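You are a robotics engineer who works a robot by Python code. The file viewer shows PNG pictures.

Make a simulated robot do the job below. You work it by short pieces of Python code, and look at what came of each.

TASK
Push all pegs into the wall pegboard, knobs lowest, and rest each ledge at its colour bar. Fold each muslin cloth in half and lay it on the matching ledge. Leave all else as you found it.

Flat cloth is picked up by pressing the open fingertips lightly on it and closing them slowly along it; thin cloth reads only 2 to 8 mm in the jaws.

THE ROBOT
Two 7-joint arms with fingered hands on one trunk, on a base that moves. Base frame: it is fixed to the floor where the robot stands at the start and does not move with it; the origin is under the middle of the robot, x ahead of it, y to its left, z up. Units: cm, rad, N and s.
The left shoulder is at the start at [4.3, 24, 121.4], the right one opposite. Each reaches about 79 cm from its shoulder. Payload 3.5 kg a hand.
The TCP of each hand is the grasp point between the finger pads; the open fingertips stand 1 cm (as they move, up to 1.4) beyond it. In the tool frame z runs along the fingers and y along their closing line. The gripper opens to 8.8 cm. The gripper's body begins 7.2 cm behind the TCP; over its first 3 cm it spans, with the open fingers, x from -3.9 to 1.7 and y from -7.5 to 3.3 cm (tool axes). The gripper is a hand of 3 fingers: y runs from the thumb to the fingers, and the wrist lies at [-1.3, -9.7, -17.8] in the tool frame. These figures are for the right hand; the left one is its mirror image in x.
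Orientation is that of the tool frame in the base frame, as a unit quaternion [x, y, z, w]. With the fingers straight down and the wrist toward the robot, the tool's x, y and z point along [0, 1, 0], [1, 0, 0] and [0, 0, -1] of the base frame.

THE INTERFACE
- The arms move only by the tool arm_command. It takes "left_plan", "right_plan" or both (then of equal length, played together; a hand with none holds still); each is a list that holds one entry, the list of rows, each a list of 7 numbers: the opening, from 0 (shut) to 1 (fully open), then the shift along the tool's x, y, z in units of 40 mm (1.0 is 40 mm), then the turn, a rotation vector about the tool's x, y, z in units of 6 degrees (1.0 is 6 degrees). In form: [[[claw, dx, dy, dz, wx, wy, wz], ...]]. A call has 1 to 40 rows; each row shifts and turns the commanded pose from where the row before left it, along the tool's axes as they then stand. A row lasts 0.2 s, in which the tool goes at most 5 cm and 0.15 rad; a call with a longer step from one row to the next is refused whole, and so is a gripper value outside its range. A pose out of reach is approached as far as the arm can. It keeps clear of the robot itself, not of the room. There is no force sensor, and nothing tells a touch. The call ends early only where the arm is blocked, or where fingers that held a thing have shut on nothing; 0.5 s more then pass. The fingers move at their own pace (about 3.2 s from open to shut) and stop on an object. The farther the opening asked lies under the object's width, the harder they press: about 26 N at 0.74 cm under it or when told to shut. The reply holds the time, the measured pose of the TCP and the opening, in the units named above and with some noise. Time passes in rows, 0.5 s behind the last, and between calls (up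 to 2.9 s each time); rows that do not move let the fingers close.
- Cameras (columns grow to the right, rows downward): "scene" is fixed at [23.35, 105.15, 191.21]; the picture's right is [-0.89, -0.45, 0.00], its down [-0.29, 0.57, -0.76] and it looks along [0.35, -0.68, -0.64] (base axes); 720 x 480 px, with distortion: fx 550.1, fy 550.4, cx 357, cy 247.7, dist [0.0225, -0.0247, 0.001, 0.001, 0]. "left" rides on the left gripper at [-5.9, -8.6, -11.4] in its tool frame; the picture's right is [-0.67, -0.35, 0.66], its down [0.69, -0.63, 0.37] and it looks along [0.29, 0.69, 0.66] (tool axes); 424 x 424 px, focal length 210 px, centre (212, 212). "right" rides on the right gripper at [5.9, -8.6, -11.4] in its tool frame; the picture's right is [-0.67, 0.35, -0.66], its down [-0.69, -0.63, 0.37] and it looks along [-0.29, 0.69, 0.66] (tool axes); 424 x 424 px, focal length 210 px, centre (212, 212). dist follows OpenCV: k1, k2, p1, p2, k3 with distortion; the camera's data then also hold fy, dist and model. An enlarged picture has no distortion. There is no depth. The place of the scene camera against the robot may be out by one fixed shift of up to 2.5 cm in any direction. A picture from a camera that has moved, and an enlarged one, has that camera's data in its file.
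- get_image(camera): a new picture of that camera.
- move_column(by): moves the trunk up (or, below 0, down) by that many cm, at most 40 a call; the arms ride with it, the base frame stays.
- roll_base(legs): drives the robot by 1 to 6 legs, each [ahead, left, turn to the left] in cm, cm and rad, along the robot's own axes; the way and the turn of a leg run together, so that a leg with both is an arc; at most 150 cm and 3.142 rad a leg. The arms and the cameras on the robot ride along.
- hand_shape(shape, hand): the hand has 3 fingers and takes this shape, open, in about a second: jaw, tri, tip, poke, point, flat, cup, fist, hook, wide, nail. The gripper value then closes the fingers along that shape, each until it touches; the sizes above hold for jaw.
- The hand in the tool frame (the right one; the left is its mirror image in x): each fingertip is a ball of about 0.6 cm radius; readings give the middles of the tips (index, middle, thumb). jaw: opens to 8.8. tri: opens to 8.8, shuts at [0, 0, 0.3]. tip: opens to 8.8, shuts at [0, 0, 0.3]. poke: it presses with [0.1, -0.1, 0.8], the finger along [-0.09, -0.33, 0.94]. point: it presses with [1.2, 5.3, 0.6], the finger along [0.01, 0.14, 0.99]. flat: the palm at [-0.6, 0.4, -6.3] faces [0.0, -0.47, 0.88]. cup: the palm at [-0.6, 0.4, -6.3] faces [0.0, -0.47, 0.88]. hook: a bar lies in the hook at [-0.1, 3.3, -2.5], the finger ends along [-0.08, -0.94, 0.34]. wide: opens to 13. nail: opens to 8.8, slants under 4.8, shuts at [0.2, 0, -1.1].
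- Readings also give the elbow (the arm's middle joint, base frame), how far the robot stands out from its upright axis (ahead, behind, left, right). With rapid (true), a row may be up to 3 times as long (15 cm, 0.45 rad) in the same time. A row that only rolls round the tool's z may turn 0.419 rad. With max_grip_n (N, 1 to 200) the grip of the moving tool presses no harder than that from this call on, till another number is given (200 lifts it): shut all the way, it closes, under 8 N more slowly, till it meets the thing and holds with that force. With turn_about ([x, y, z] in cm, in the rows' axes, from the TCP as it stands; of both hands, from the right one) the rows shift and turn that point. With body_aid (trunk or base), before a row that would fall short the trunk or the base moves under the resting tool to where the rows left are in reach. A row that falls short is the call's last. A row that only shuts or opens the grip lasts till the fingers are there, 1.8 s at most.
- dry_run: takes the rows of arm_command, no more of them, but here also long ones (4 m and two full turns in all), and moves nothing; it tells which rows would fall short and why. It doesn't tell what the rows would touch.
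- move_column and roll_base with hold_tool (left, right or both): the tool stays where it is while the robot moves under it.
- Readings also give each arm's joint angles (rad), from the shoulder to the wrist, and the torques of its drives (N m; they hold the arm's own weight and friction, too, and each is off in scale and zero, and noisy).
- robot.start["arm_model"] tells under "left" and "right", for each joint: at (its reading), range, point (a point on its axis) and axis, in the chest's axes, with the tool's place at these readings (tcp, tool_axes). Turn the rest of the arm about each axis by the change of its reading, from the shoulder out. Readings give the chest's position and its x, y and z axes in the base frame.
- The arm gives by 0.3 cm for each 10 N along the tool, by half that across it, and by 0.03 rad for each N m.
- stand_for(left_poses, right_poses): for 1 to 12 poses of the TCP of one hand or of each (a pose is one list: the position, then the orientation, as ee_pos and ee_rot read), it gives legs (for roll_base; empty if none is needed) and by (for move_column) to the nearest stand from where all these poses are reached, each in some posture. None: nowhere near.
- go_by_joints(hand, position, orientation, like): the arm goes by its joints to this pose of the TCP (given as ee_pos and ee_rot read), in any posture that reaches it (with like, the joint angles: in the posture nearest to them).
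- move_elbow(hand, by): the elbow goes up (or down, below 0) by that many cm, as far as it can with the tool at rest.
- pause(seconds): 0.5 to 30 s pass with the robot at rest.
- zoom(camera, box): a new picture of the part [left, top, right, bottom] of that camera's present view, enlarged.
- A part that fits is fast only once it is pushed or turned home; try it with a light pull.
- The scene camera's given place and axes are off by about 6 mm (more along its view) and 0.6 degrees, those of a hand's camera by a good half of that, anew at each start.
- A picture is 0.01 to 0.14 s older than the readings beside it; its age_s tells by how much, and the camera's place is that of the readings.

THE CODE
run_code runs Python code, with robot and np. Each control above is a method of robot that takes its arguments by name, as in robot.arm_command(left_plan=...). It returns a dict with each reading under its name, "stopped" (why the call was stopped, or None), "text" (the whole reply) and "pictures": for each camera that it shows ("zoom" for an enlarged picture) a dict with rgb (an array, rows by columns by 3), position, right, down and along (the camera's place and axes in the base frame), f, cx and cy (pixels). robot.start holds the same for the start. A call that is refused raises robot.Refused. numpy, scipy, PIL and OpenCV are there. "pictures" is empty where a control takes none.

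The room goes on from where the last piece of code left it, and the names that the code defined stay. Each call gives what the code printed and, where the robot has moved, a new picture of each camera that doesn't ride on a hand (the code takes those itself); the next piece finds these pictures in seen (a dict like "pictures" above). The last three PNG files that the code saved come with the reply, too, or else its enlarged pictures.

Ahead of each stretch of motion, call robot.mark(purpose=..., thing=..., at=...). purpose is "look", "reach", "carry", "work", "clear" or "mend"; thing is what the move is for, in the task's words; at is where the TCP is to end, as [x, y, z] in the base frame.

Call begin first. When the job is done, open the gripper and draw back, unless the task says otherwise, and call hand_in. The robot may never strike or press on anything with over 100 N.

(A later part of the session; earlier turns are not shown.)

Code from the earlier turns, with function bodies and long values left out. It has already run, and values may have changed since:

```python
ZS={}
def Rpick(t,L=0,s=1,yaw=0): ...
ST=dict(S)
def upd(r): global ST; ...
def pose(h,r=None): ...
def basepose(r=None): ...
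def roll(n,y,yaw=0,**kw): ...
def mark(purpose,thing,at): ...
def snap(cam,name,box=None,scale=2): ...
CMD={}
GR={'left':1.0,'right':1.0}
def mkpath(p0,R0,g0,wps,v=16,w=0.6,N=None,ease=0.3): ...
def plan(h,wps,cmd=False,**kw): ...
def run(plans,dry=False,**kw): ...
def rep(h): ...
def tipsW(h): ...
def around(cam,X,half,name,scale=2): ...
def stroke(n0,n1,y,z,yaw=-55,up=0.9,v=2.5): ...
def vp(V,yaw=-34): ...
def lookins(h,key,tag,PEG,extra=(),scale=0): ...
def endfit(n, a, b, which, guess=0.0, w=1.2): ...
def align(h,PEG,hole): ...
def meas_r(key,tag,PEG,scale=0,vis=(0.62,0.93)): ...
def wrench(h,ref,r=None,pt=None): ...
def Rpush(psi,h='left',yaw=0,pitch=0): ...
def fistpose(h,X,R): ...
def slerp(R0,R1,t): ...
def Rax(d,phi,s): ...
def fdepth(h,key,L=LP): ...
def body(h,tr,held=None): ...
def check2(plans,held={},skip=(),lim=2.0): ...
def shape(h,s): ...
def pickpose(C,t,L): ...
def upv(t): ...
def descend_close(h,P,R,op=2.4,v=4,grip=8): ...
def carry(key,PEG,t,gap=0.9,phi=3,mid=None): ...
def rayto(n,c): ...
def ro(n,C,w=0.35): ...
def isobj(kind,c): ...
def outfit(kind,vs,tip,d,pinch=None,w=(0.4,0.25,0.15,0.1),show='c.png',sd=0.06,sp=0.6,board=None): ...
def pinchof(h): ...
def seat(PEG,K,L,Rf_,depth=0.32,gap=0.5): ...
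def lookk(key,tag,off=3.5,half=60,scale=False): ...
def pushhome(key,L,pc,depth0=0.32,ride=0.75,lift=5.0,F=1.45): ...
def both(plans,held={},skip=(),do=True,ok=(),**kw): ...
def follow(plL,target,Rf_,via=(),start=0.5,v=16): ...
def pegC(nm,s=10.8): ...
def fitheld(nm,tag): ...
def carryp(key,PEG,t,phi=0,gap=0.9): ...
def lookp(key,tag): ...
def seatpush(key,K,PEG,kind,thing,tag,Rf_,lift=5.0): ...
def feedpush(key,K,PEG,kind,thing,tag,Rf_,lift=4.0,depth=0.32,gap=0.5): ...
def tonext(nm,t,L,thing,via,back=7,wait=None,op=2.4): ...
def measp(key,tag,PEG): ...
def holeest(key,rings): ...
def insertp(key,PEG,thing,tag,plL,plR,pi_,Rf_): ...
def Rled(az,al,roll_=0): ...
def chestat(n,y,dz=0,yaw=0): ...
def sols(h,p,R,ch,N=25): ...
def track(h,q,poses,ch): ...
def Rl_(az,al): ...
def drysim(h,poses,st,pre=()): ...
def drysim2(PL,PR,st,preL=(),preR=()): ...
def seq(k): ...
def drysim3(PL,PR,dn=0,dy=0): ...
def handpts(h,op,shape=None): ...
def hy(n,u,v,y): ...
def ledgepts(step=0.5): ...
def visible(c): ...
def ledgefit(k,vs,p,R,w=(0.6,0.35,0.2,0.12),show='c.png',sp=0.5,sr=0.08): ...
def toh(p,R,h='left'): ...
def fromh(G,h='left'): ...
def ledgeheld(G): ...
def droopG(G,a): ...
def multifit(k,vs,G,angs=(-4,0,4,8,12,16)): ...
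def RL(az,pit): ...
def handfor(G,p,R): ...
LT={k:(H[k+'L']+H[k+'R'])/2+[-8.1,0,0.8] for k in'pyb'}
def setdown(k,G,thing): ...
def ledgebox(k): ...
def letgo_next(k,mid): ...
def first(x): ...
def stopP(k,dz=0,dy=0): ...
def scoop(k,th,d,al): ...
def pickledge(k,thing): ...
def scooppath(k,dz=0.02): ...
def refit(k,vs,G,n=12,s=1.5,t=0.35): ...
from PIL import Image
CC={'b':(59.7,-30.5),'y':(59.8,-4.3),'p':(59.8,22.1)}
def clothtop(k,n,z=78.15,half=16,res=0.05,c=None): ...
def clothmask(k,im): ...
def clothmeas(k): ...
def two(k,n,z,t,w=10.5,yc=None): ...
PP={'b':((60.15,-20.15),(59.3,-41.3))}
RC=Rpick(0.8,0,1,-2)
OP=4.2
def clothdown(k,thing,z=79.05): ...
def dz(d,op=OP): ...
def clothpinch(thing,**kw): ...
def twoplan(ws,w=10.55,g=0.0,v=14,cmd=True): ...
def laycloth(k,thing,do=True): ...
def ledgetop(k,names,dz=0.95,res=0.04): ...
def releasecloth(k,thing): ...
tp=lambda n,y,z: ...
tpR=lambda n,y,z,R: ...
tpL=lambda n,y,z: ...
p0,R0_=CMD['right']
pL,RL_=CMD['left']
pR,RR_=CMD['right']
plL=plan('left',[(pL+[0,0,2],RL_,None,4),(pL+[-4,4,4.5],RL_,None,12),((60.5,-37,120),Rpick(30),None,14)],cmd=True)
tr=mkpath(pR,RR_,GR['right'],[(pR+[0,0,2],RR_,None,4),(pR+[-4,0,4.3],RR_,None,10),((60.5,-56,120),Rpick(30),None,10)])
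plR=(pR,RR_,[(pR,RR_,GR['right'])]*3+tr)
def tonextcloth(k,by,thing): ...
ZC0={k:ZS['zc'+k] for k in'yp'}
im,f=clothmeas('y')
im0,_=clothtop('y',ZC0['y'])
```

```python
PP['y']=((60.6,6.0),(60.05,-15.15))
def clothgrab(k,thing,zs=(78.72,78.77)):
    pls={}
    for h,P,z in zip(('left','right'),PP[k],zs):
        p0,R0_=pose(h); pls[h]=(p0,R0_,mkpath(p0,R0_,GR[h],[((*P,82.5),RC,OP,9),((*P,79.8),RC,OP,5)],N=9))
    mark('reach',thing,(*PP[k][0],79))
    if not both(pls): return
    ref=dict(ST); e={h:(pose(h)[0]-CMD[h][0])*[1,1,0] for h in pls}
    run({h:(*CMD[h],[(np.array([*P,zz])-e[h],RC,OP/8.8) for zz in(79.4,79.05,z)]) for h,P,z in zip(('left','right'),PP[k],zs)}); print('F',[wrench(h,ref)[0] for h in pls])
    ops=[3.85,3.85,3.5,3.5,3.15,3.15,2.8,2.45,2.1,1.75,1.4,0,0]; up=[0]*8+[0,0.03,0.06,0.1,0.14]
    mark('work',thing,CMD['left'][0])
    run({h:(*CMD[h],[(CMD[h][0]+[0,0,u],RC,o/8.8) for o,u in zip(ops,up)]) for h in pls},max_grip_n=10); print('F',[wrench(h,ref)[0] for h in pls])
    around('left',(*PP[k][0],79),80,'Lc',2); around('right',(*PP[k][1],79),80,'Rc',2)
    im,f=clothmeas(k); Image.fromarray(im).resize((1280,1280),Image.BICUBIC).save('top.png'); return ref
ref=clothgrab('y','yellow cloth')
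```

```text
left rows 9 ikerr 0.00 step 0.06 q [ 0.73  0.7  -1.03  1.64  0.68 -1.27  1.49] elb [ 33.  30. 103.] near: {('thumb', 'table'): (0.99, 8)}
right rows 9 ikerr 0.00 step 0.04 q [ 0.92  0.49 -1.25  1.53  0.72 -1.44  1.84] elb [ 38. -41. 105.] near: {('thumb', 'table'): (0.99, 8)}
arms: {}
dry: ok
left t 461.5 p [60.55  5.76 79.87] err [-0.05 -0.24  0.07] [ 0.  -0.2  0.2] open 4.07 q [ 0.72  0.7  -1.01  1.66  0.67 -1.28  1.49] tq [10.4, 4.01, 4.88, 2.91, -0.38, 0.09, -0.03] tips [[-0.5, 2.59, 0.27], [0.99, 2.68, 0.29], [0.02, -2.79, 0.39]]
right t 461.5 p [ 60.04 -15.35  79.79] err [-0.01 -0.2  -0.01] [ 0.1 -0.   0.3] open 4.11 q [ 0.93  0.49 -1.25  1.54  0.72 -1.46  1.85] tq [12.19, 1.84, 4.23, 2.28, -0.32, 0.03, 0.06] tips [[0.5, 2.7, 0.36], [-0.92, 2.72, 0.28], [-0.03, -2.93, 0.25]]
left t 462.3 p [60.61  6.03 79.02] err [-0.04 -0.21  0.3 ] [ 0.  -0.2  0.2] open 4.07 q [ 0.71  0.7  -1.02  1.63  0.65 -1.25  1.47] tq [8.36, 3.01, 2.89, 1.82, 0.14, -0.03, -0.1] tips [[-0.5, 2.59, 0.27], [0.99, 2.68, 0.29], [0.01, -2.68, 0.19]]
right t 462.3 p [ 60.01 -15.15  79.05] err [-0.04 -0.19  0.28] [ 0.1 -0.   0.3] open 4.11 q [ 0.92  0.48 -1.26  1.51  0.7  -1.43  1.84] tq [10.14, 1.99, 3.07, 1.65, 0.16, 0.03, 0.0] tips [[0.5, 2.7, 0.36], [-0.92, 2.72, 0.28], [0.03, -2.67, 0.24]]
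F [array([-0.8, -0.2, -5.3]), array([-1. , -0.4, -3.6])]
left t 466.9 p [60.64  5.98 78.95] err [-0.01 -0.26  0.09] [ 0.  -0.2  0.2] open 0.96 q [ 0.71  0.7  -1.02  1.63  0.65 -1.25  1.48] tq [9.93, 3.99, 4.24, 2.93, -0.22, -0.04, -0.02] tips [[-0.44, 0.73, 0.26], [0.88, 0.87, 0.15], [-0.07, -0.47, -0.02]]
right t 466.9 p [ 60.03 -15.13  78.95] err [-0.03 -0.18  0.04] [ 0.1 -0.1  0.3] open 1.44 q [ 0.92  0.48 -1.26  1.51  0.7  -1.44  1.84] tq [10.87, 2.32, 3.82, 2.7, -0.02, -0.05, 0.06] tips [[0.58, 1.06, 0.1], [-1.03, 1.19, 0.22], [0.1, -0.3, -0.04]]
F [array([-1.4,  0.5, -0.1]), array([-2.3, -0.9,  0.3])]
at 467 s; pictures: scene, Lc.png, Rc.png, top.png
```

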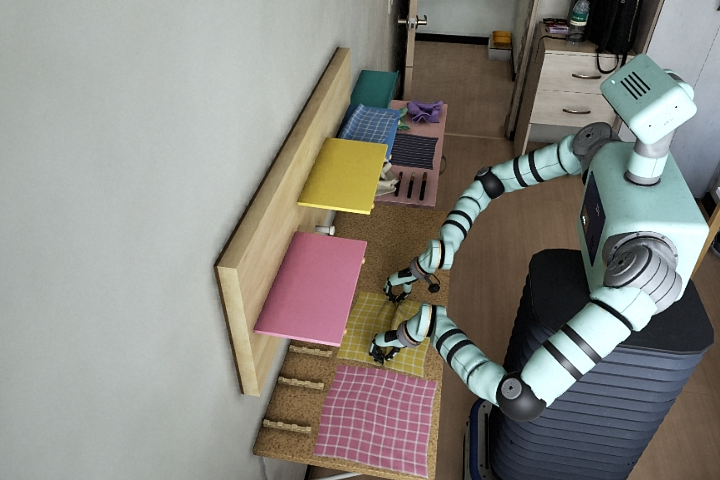

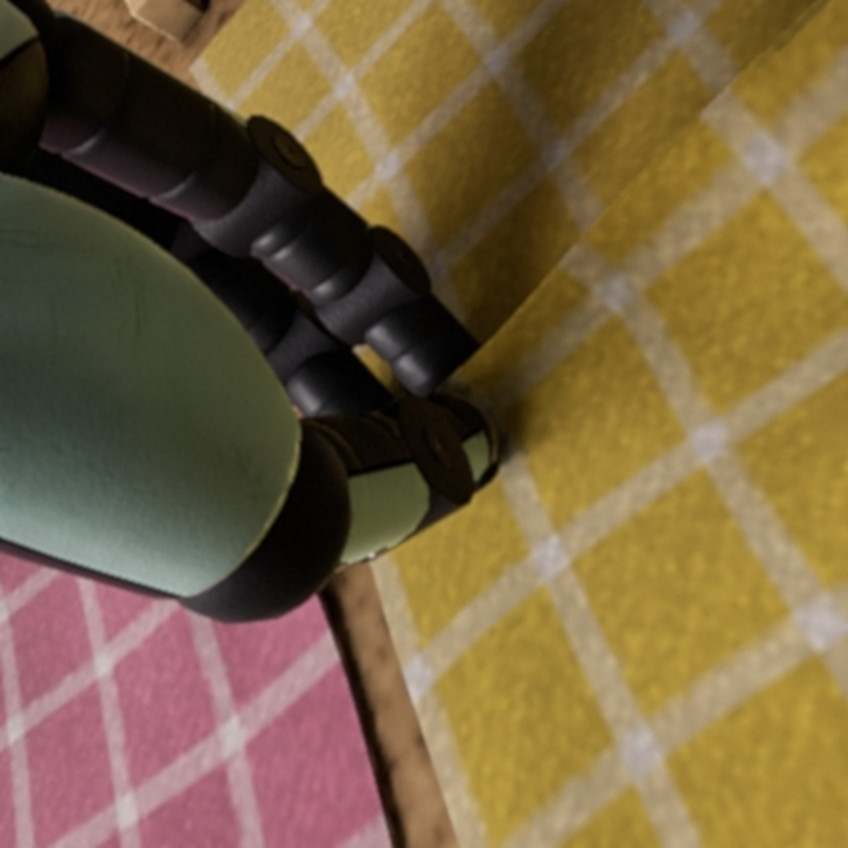

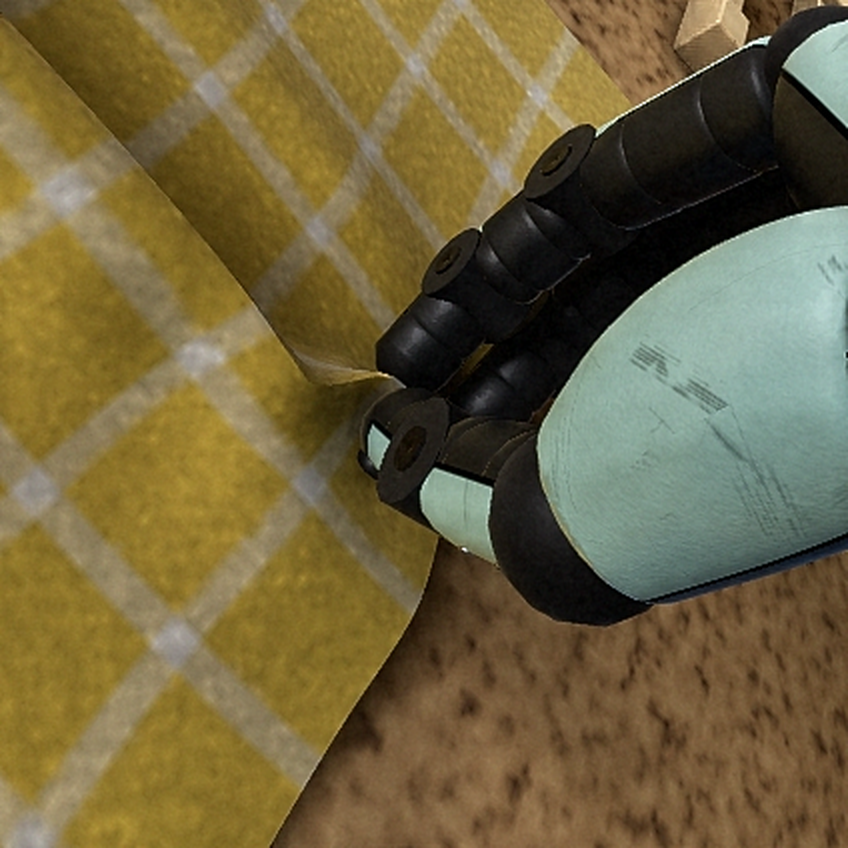

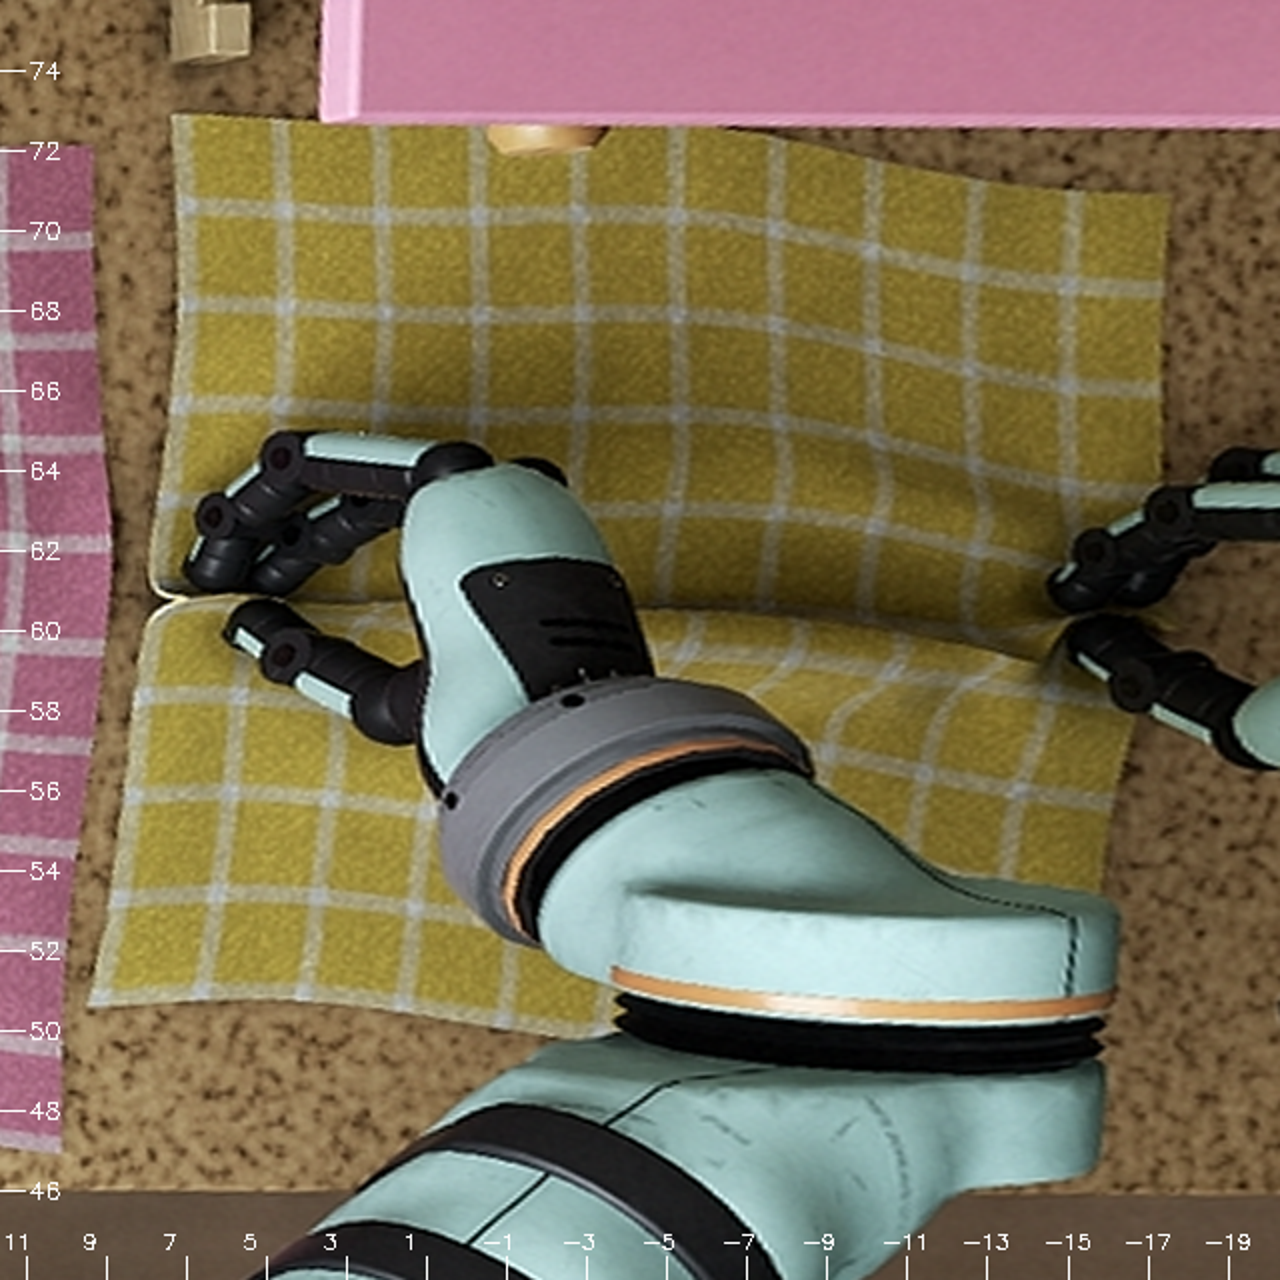

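```python
p0,R0_=CMD['left']; RC2=Rpick(-0.6,0,1,-2); P=np.array([61.95,p0[1],79.55]); mark('mend','yellow cloth',P)
tr=[(p0+[0.3,0,0.1],R0_,2.5/8.8),(p0+[0.7,0,0.3],R0_,2.5/8.8),(P-[0.3,0,0.1],RC2,2.5/8.8),(P,RC2,2.5/8.8)]
run({'left':(p0,R0_,tr)}); ref=dict(ST); print(tipsW('left'))
around('left',(61,6,79),80,'Lc',2); im,f=clothmeas('y'); Image.fromarray(im).resize((1280,1280),Image.BICUBIC).save('top.png')
```

```text
left t 468.2 p [61.98  5.99 79.61] err [ 0.03 -0.25  0.06] [0.2 0.1 0.2] open 2.44 q [ 0.76  0.69 -1.03  1.58  0.73 -1.25  1.44] tq [11.55, 3.22, 5.24, 2.61, -0.28, 0.06, -0.04] tips [[-0.53, 1.92, 0.36], [1.02, 1.83, 0.32], [-0.03, -1.86, 0.21]]
[[63.877  5.398 79.225]
 [63.837  6.949 79.27 ]
 [60.117  6.018 79.423]]
at 468 s; pictures: scene, Lc.png, top.png
```

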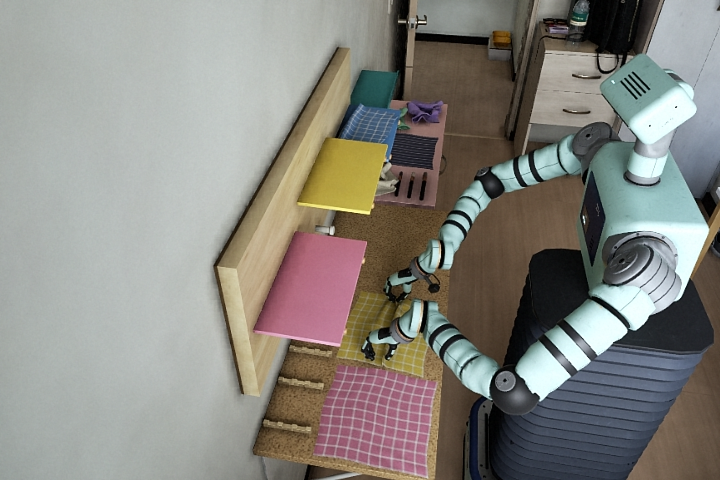

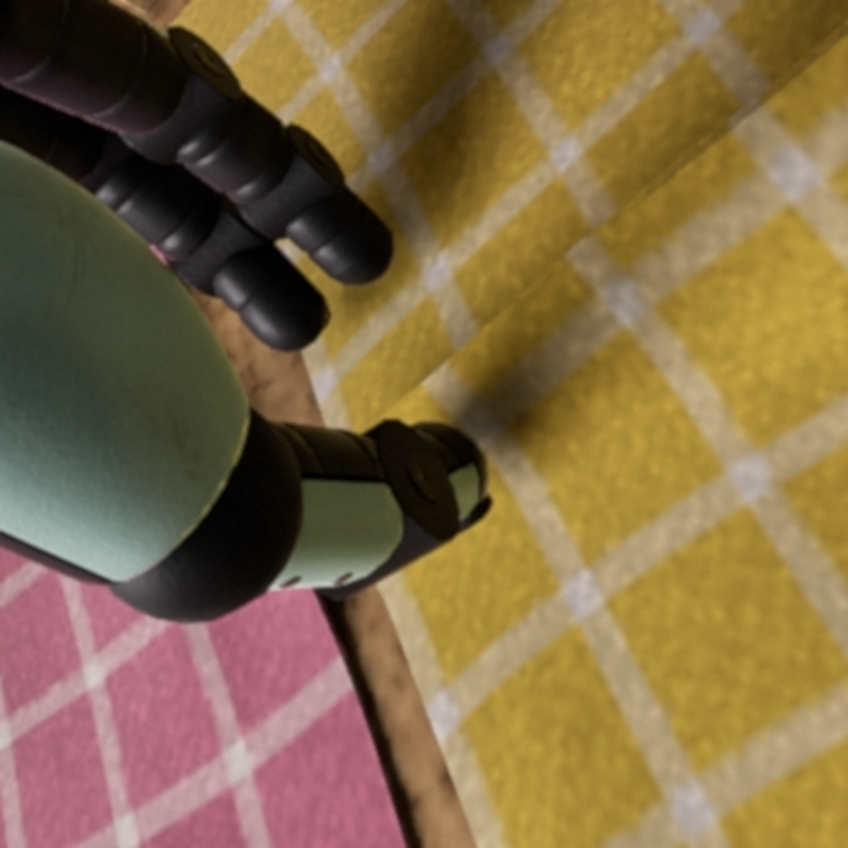

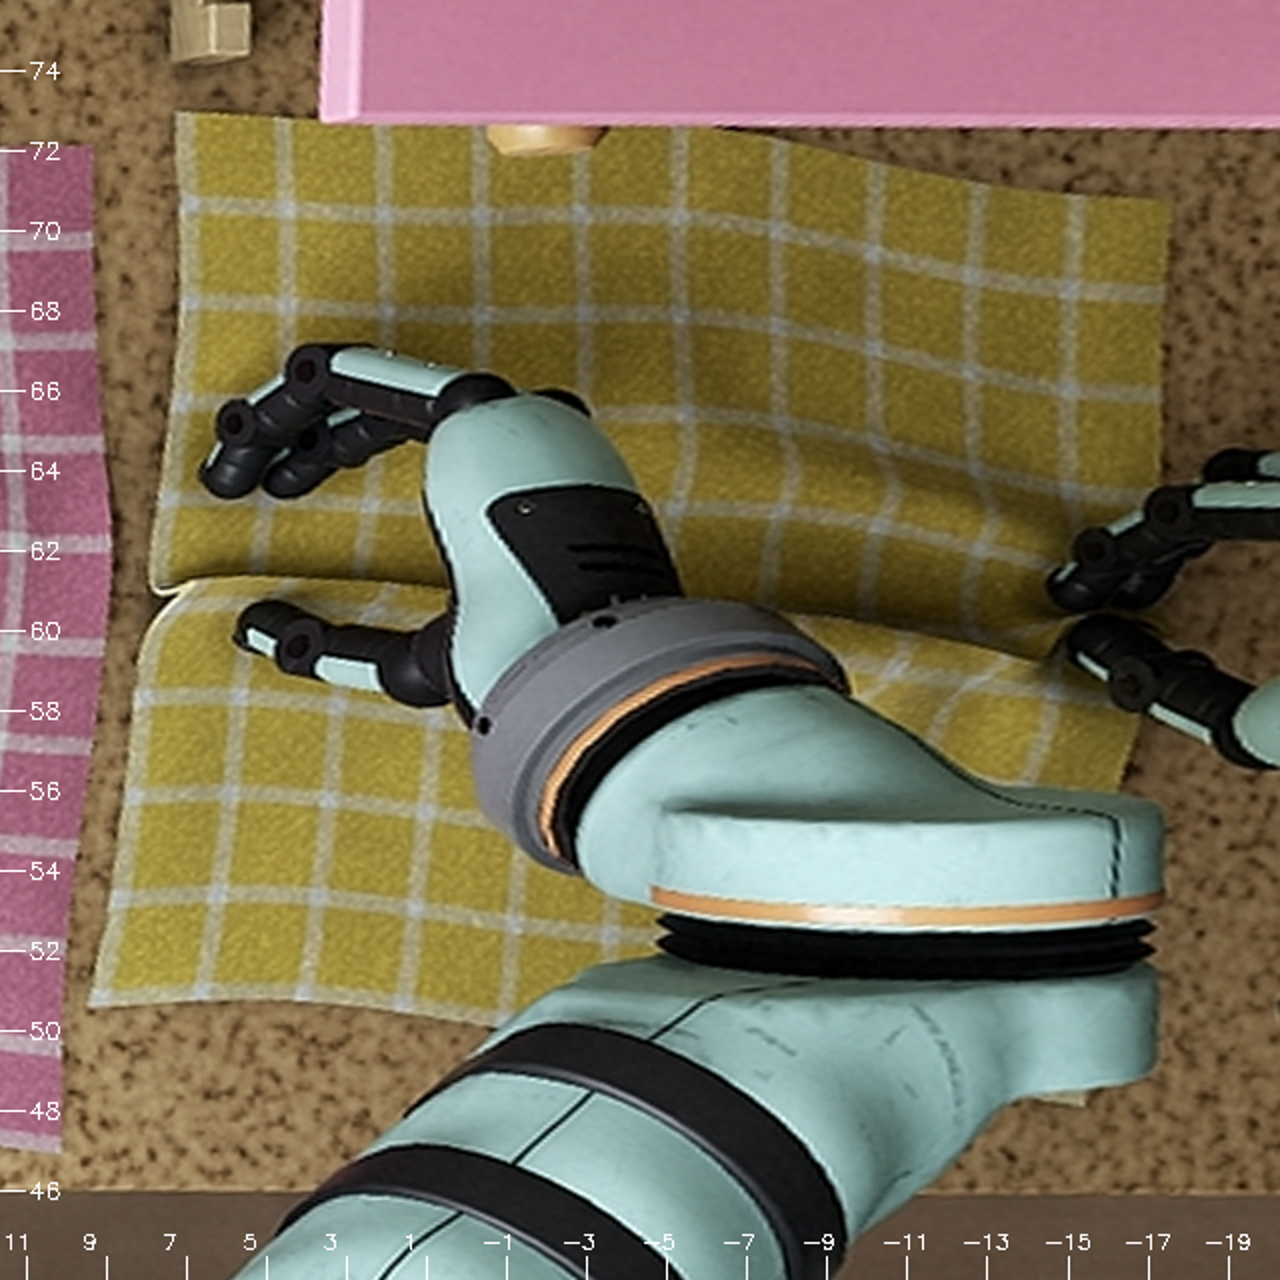

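```python
p0,R0_=CMD['left']; RC2=Rpick(0.2,0,1,-2); P=np.array([61.95,p0[1],78.76])
ops=[2.5,2.5,2.5,2.1,1.75,1.4,0,0]; zs=[0.45,0.15,0,0,0,0.03,0.08,0.12]
run({'left':(p0,R0_,[(P+[0,0,z],RC2,o/8.8) for o,z in zip(ops,zs)])}); print(wrench('left',ref)[0],tipsW('left'),tipsW('right'))
around('left',(61.9,6,79),80,'Lc',2); im,f=clothmeas('y'); Image.fromarray(im).resize((1280,1280),Image.BICUBIC).save('top.png')
```

```text
left t 470.5 p [61.89  5.97 78.93] err [-0.06 -0.26  0.05] [0.3 0.1 0.2] open 0.67 q [ 0.75  0.68 -1.04  1.57  0.69 -1.23  1.45] tq [11.03, 4.33, 4.94, 3.16, -0.26, -0.07, 0.01] tips [[-0.53, 0.51, 0.22], [0.89, 0.61, 0.22], [-0.06, -0.22, 0.04]]
[-1.7  0.9  1.5] [[62.384  5.428 78.707]
 [62.53   6.844 78.715]
 [61.669  5.92  78.89 ]] [[ 61.096 -14.58   78.868]
 [ 61.125 -15.992  78.746]
 [ 59.723 -14.919  78.956]]
at 470 s; pictures: scene, Lc.png, top.png
```

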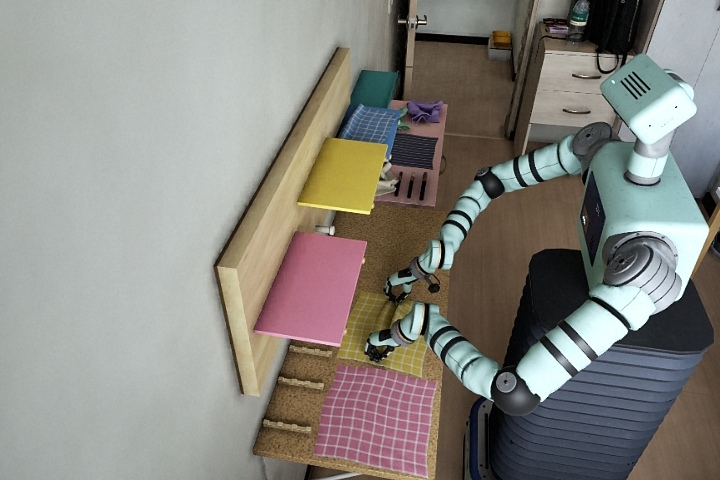

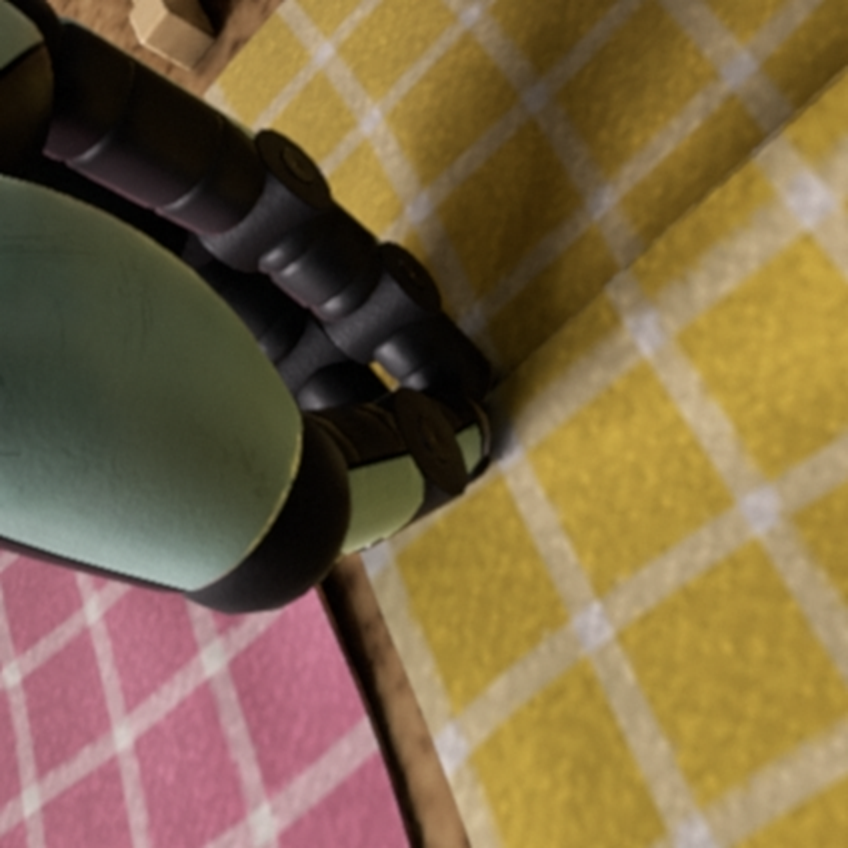

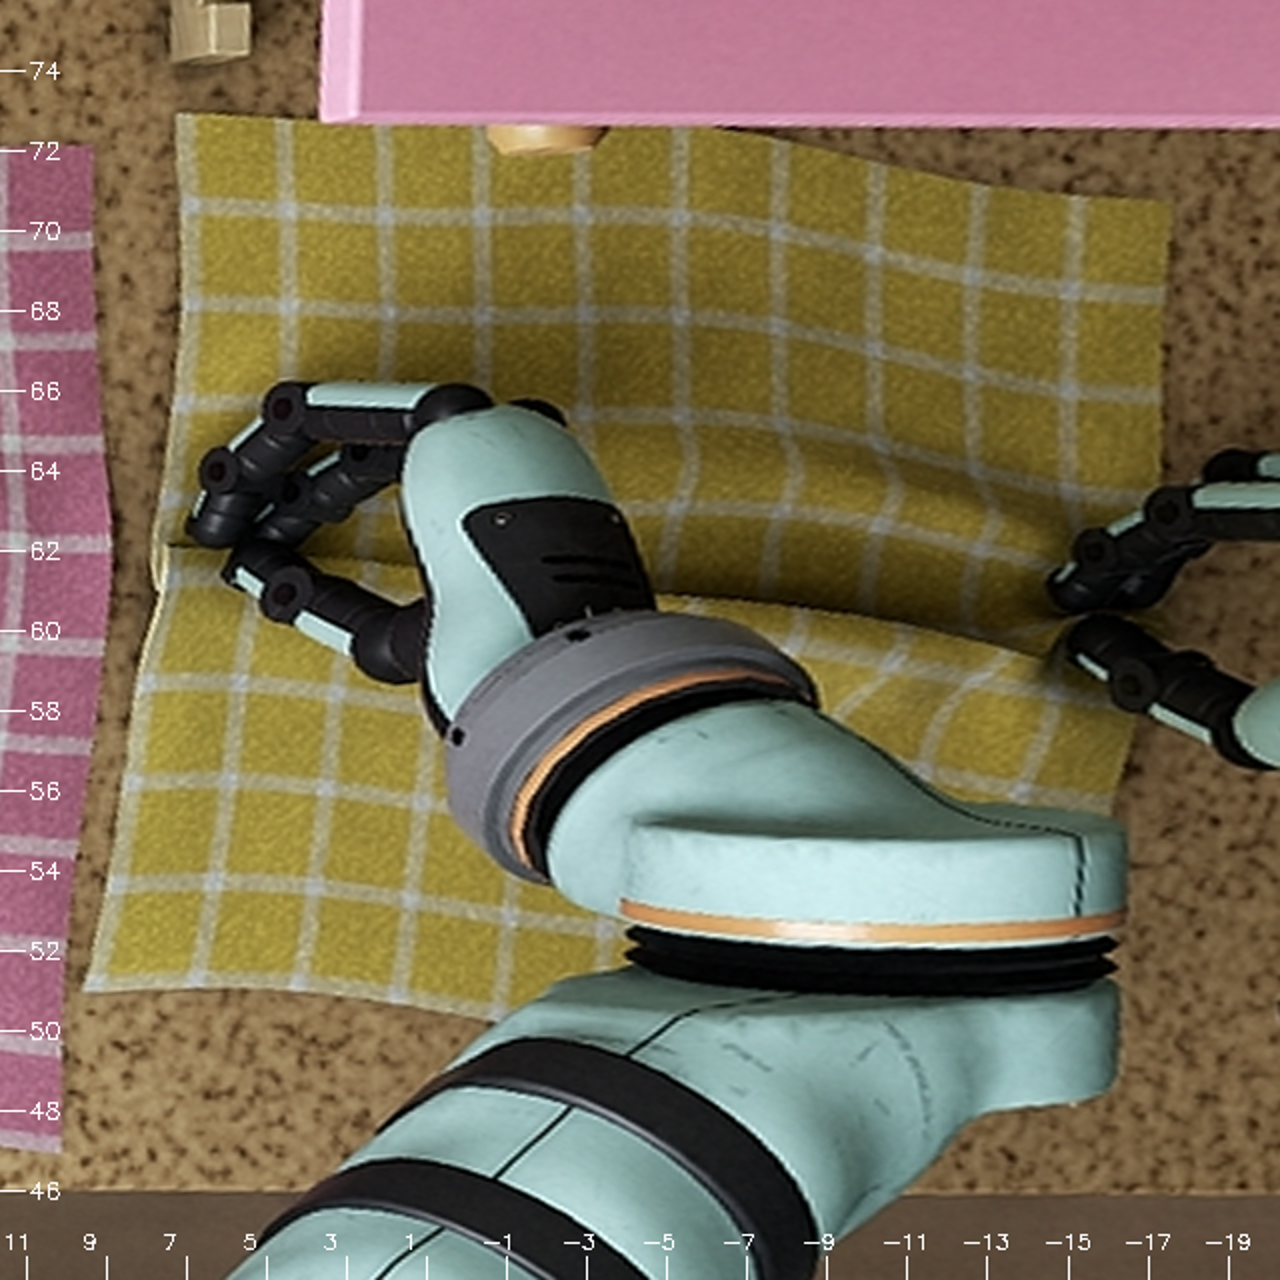

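```python
p0,R0_=CMD['left']; RC3=Rpick(1.0,0,1,-2); y_=p0[1]; mark('mend','yellow cloth',(60.5,6,79))
tr=[(np.array([61.95,y_,78.72]),RC3,0.)]
for o in(1.3,2.0,2.6,3.2,3.2): tr.append((np.array([62.7-(o/2+0.63),y_,78.72]),RC3,o/8.8))
run({'left':(p0,R0_,tr)}); print(wrench('left',ref)[0],tipsW('left'))
around('left',(60.5,6,79),80,'Lc',2); im,f=clothmeas('y'); Image.fromarray(im).resize((1280,1280),Image.BICUBIC).save('top.png')
```

```text
left t 472.2 p [60.44  5.98 79.  ] err [-0.03 -0.26  0.28] [0.1 0.2 0.2] open 3.89 q [ 0.71  0.7  -1.03  1.64  0.66 -1.25  1.49] tq [8.63, 4.31, 3.91, 2.0, -0.29, -0.14, -0.01] tips [[-0.53, 2.58, 0.39], [0.88, 2.54, 0.25], [0.02, -2.64, 0.18]]
[ 1.2  0.8 -4.4] [[63.006  5.364 78.647]
 [63.009  6.774 78.787]
 [57.804  6.081 78.782]]
at 473 s; pictures: scene, Lc.png, top.png
```

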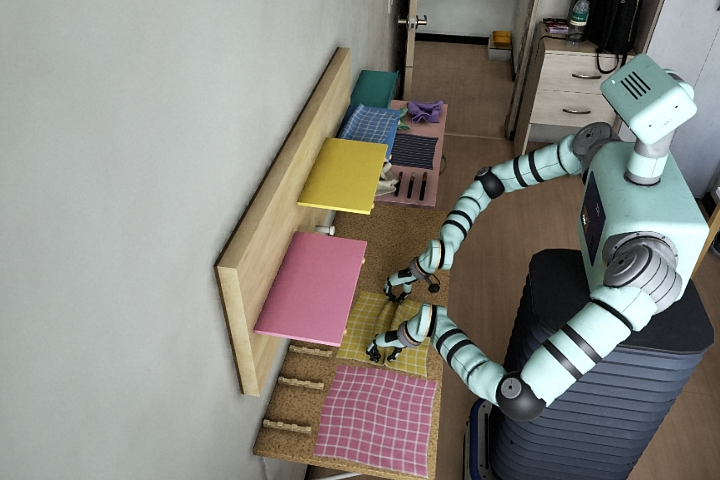

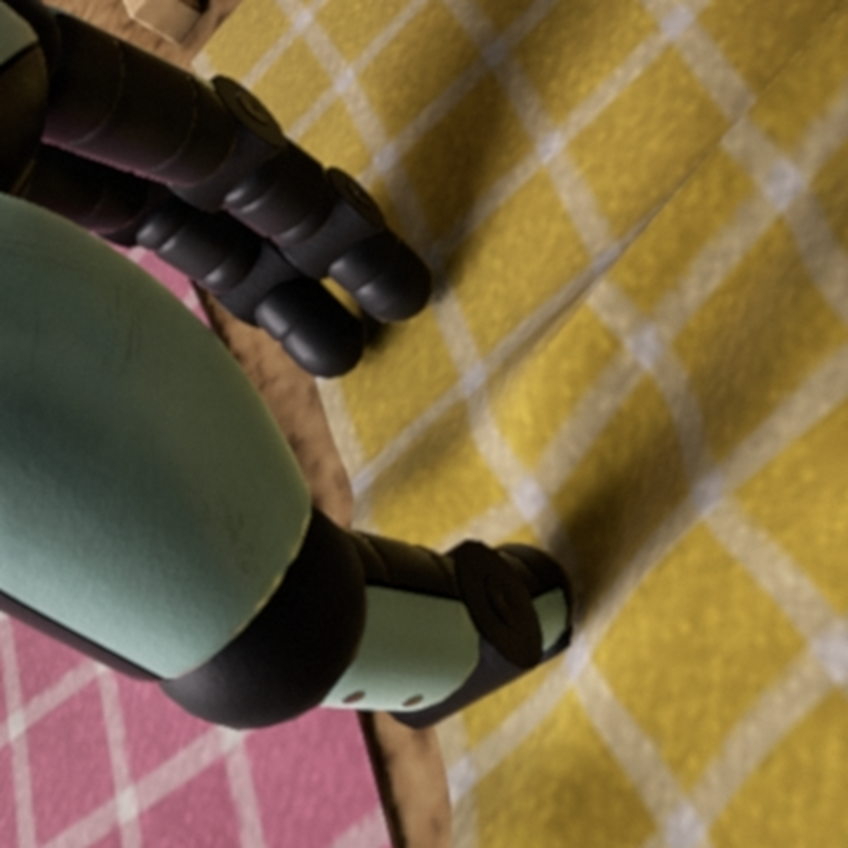

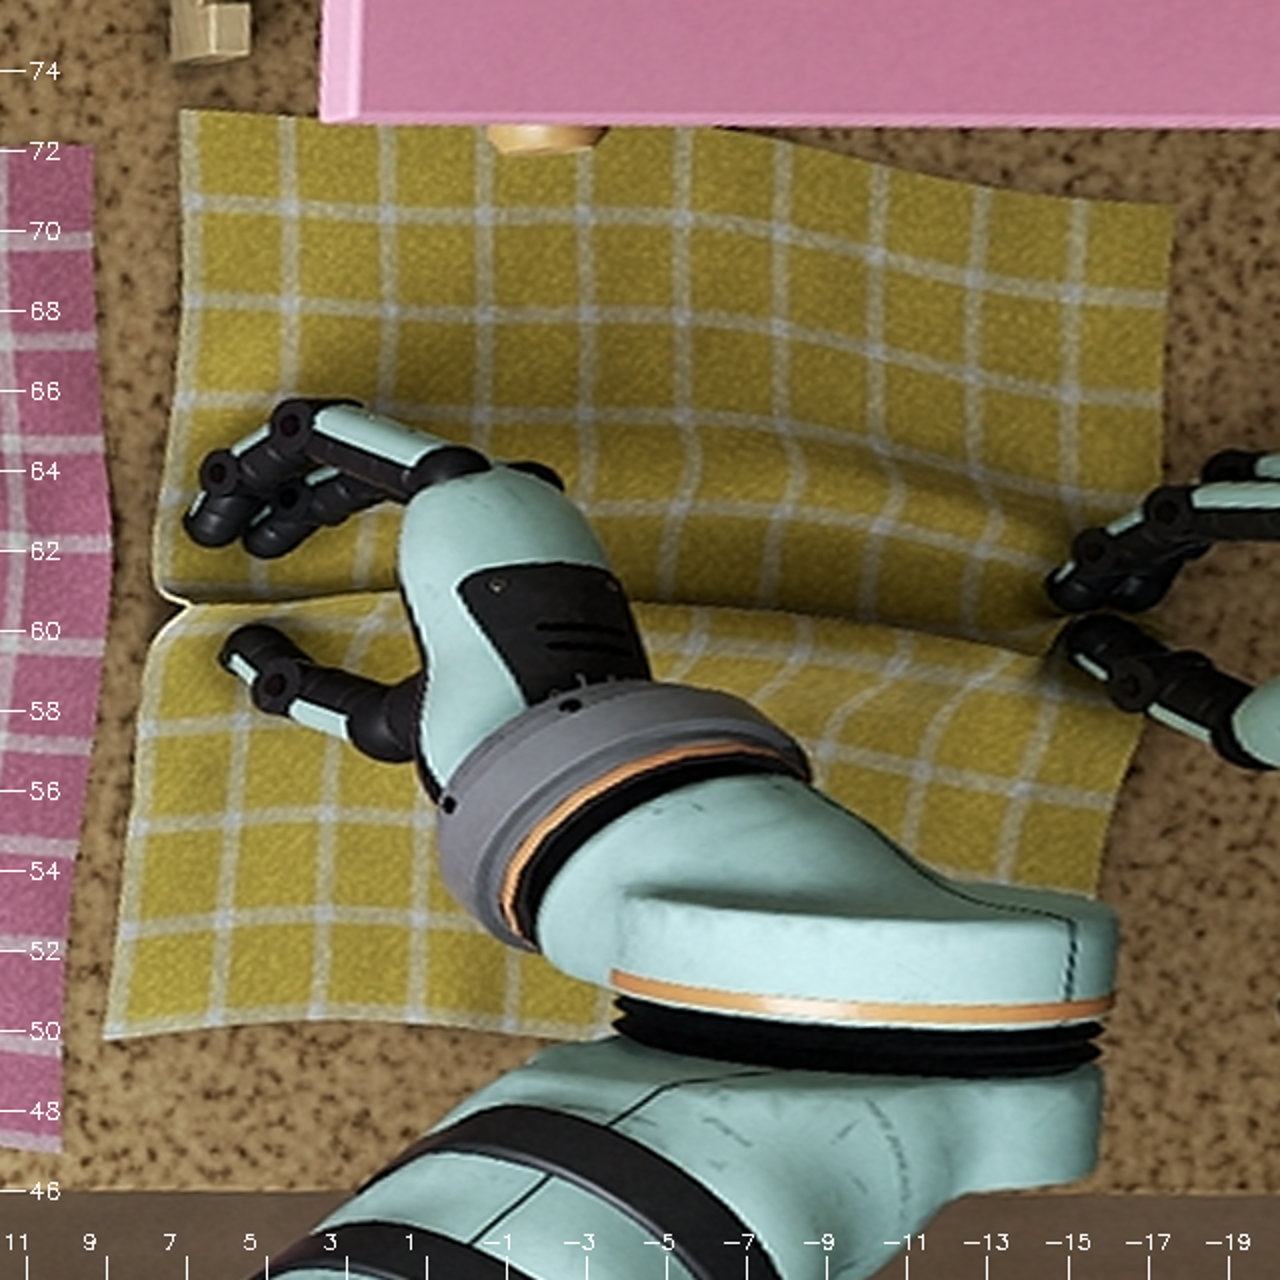

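```python
rr=robot.get_image(camera='left'); print({k:rr[k] for k in rr if k in('t','left_opening','left_fingertips','right_opening','right_fingertips','left_ee_pos')})
if 'left_fingertips' in rr: upd(rr); print(tipsW('left'),tipsW('right'))
around('left',(60.5,6,79),80,'Lc',2); around('scene',(60.5,6,79),22,'zc',1.5)
```

```text
{}
at 473 s; pictures: Lc.png, zc.png
```

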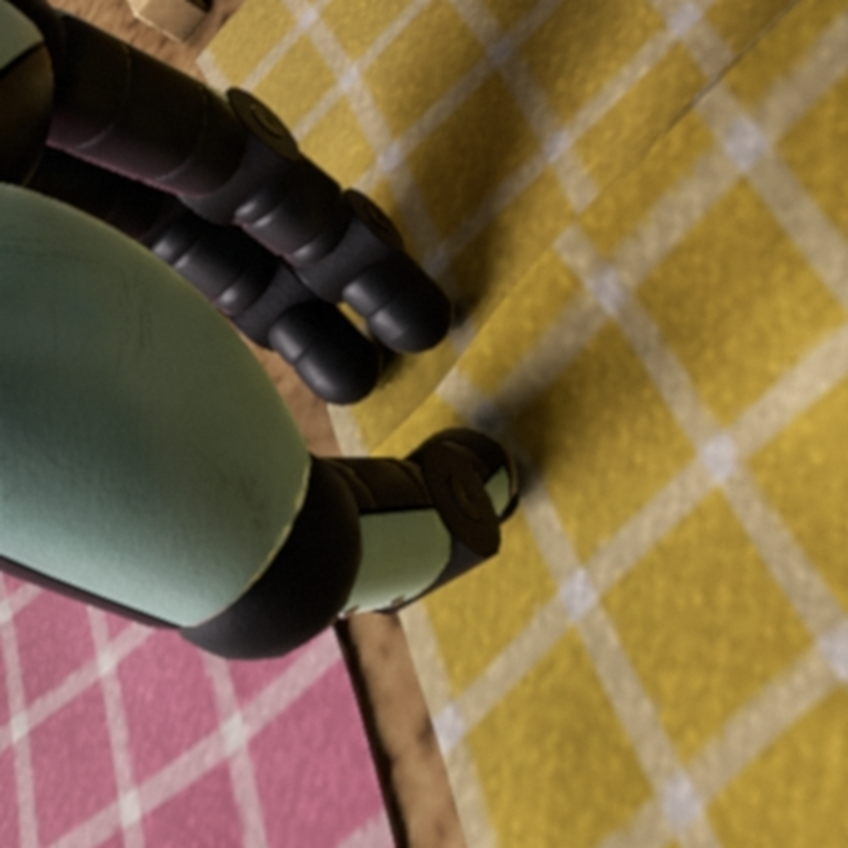

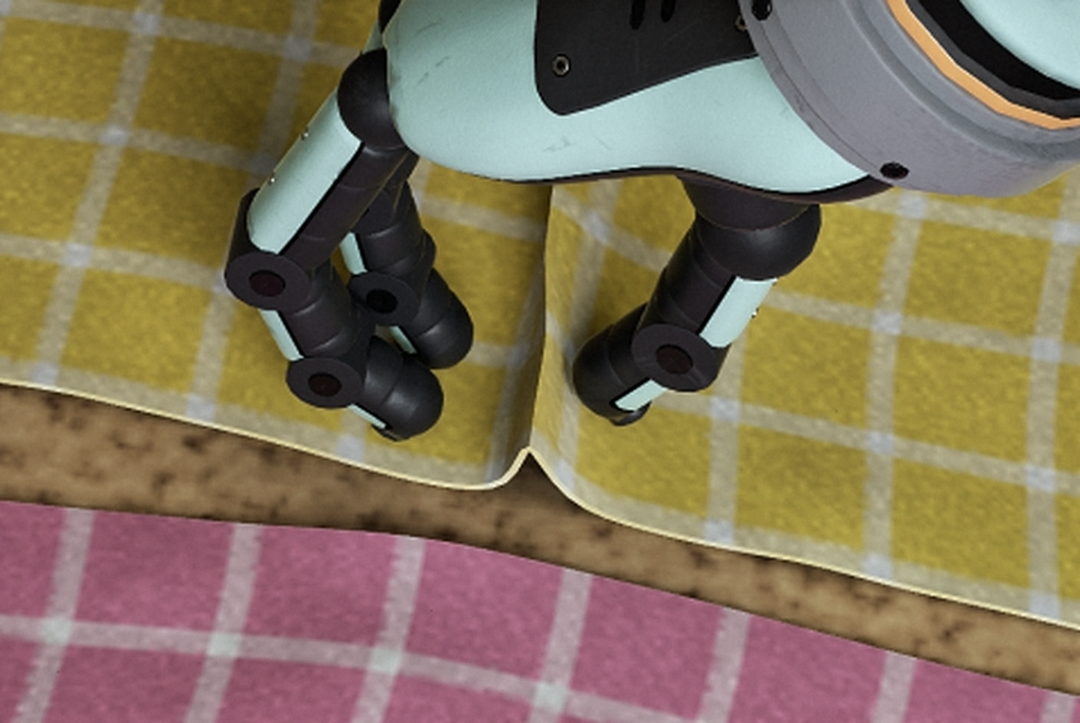

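```python
p0,R0_=CMD['left']; y_=p0[1]
tr=[(np.array([n,y_,78.72]),RC3,o/8.8) for n,o in((60.3,3.4),(59.9,4.1),(59.55,4.8),(59.55,4.8))]
tr+=[(np.array([n,y_,z]),RC3,o/8.8) for n,z,o in((59.55,79.3,4.8),(59.8,79.9,4.8),(60.8,80.1,3.3),(61.5,79.9,3.3),(61.55,79.8,3.3))]
run({'left':(p0,R0_,tr)}); ref=dict(ST); print(tipsW('left'))
around('scene',(60.5,6,79),22,'zc',1.5); im,f=clothmeas('y'); Image.fromarray(im).resize((1280,1280),Image.BICUBIC).save('top.png')
```

```text
left t 474.9 p [61.54  6.04 79.91] err [-0.01 -0.2   0.11] [0.1 0.2 0.2] open 3.4 q [ 0.74  0.7  -1.01  1.62  0.69 -1.26  1.46] tq [11.33, 3.46, 4.63, 3.05, -0.35, 0.06, -0.03] tips [[-0.46, 2.09, 0.27], [0.9, 2.33, 0.34], [-0.02, -2.39, 0.28]]
[[63.613  5.513 79.67 ]
 [63.897  6.864 79.604]
 [59.15   6.096 79.596]]
at 475 s; pictures: scene, zc.png, top.png
```

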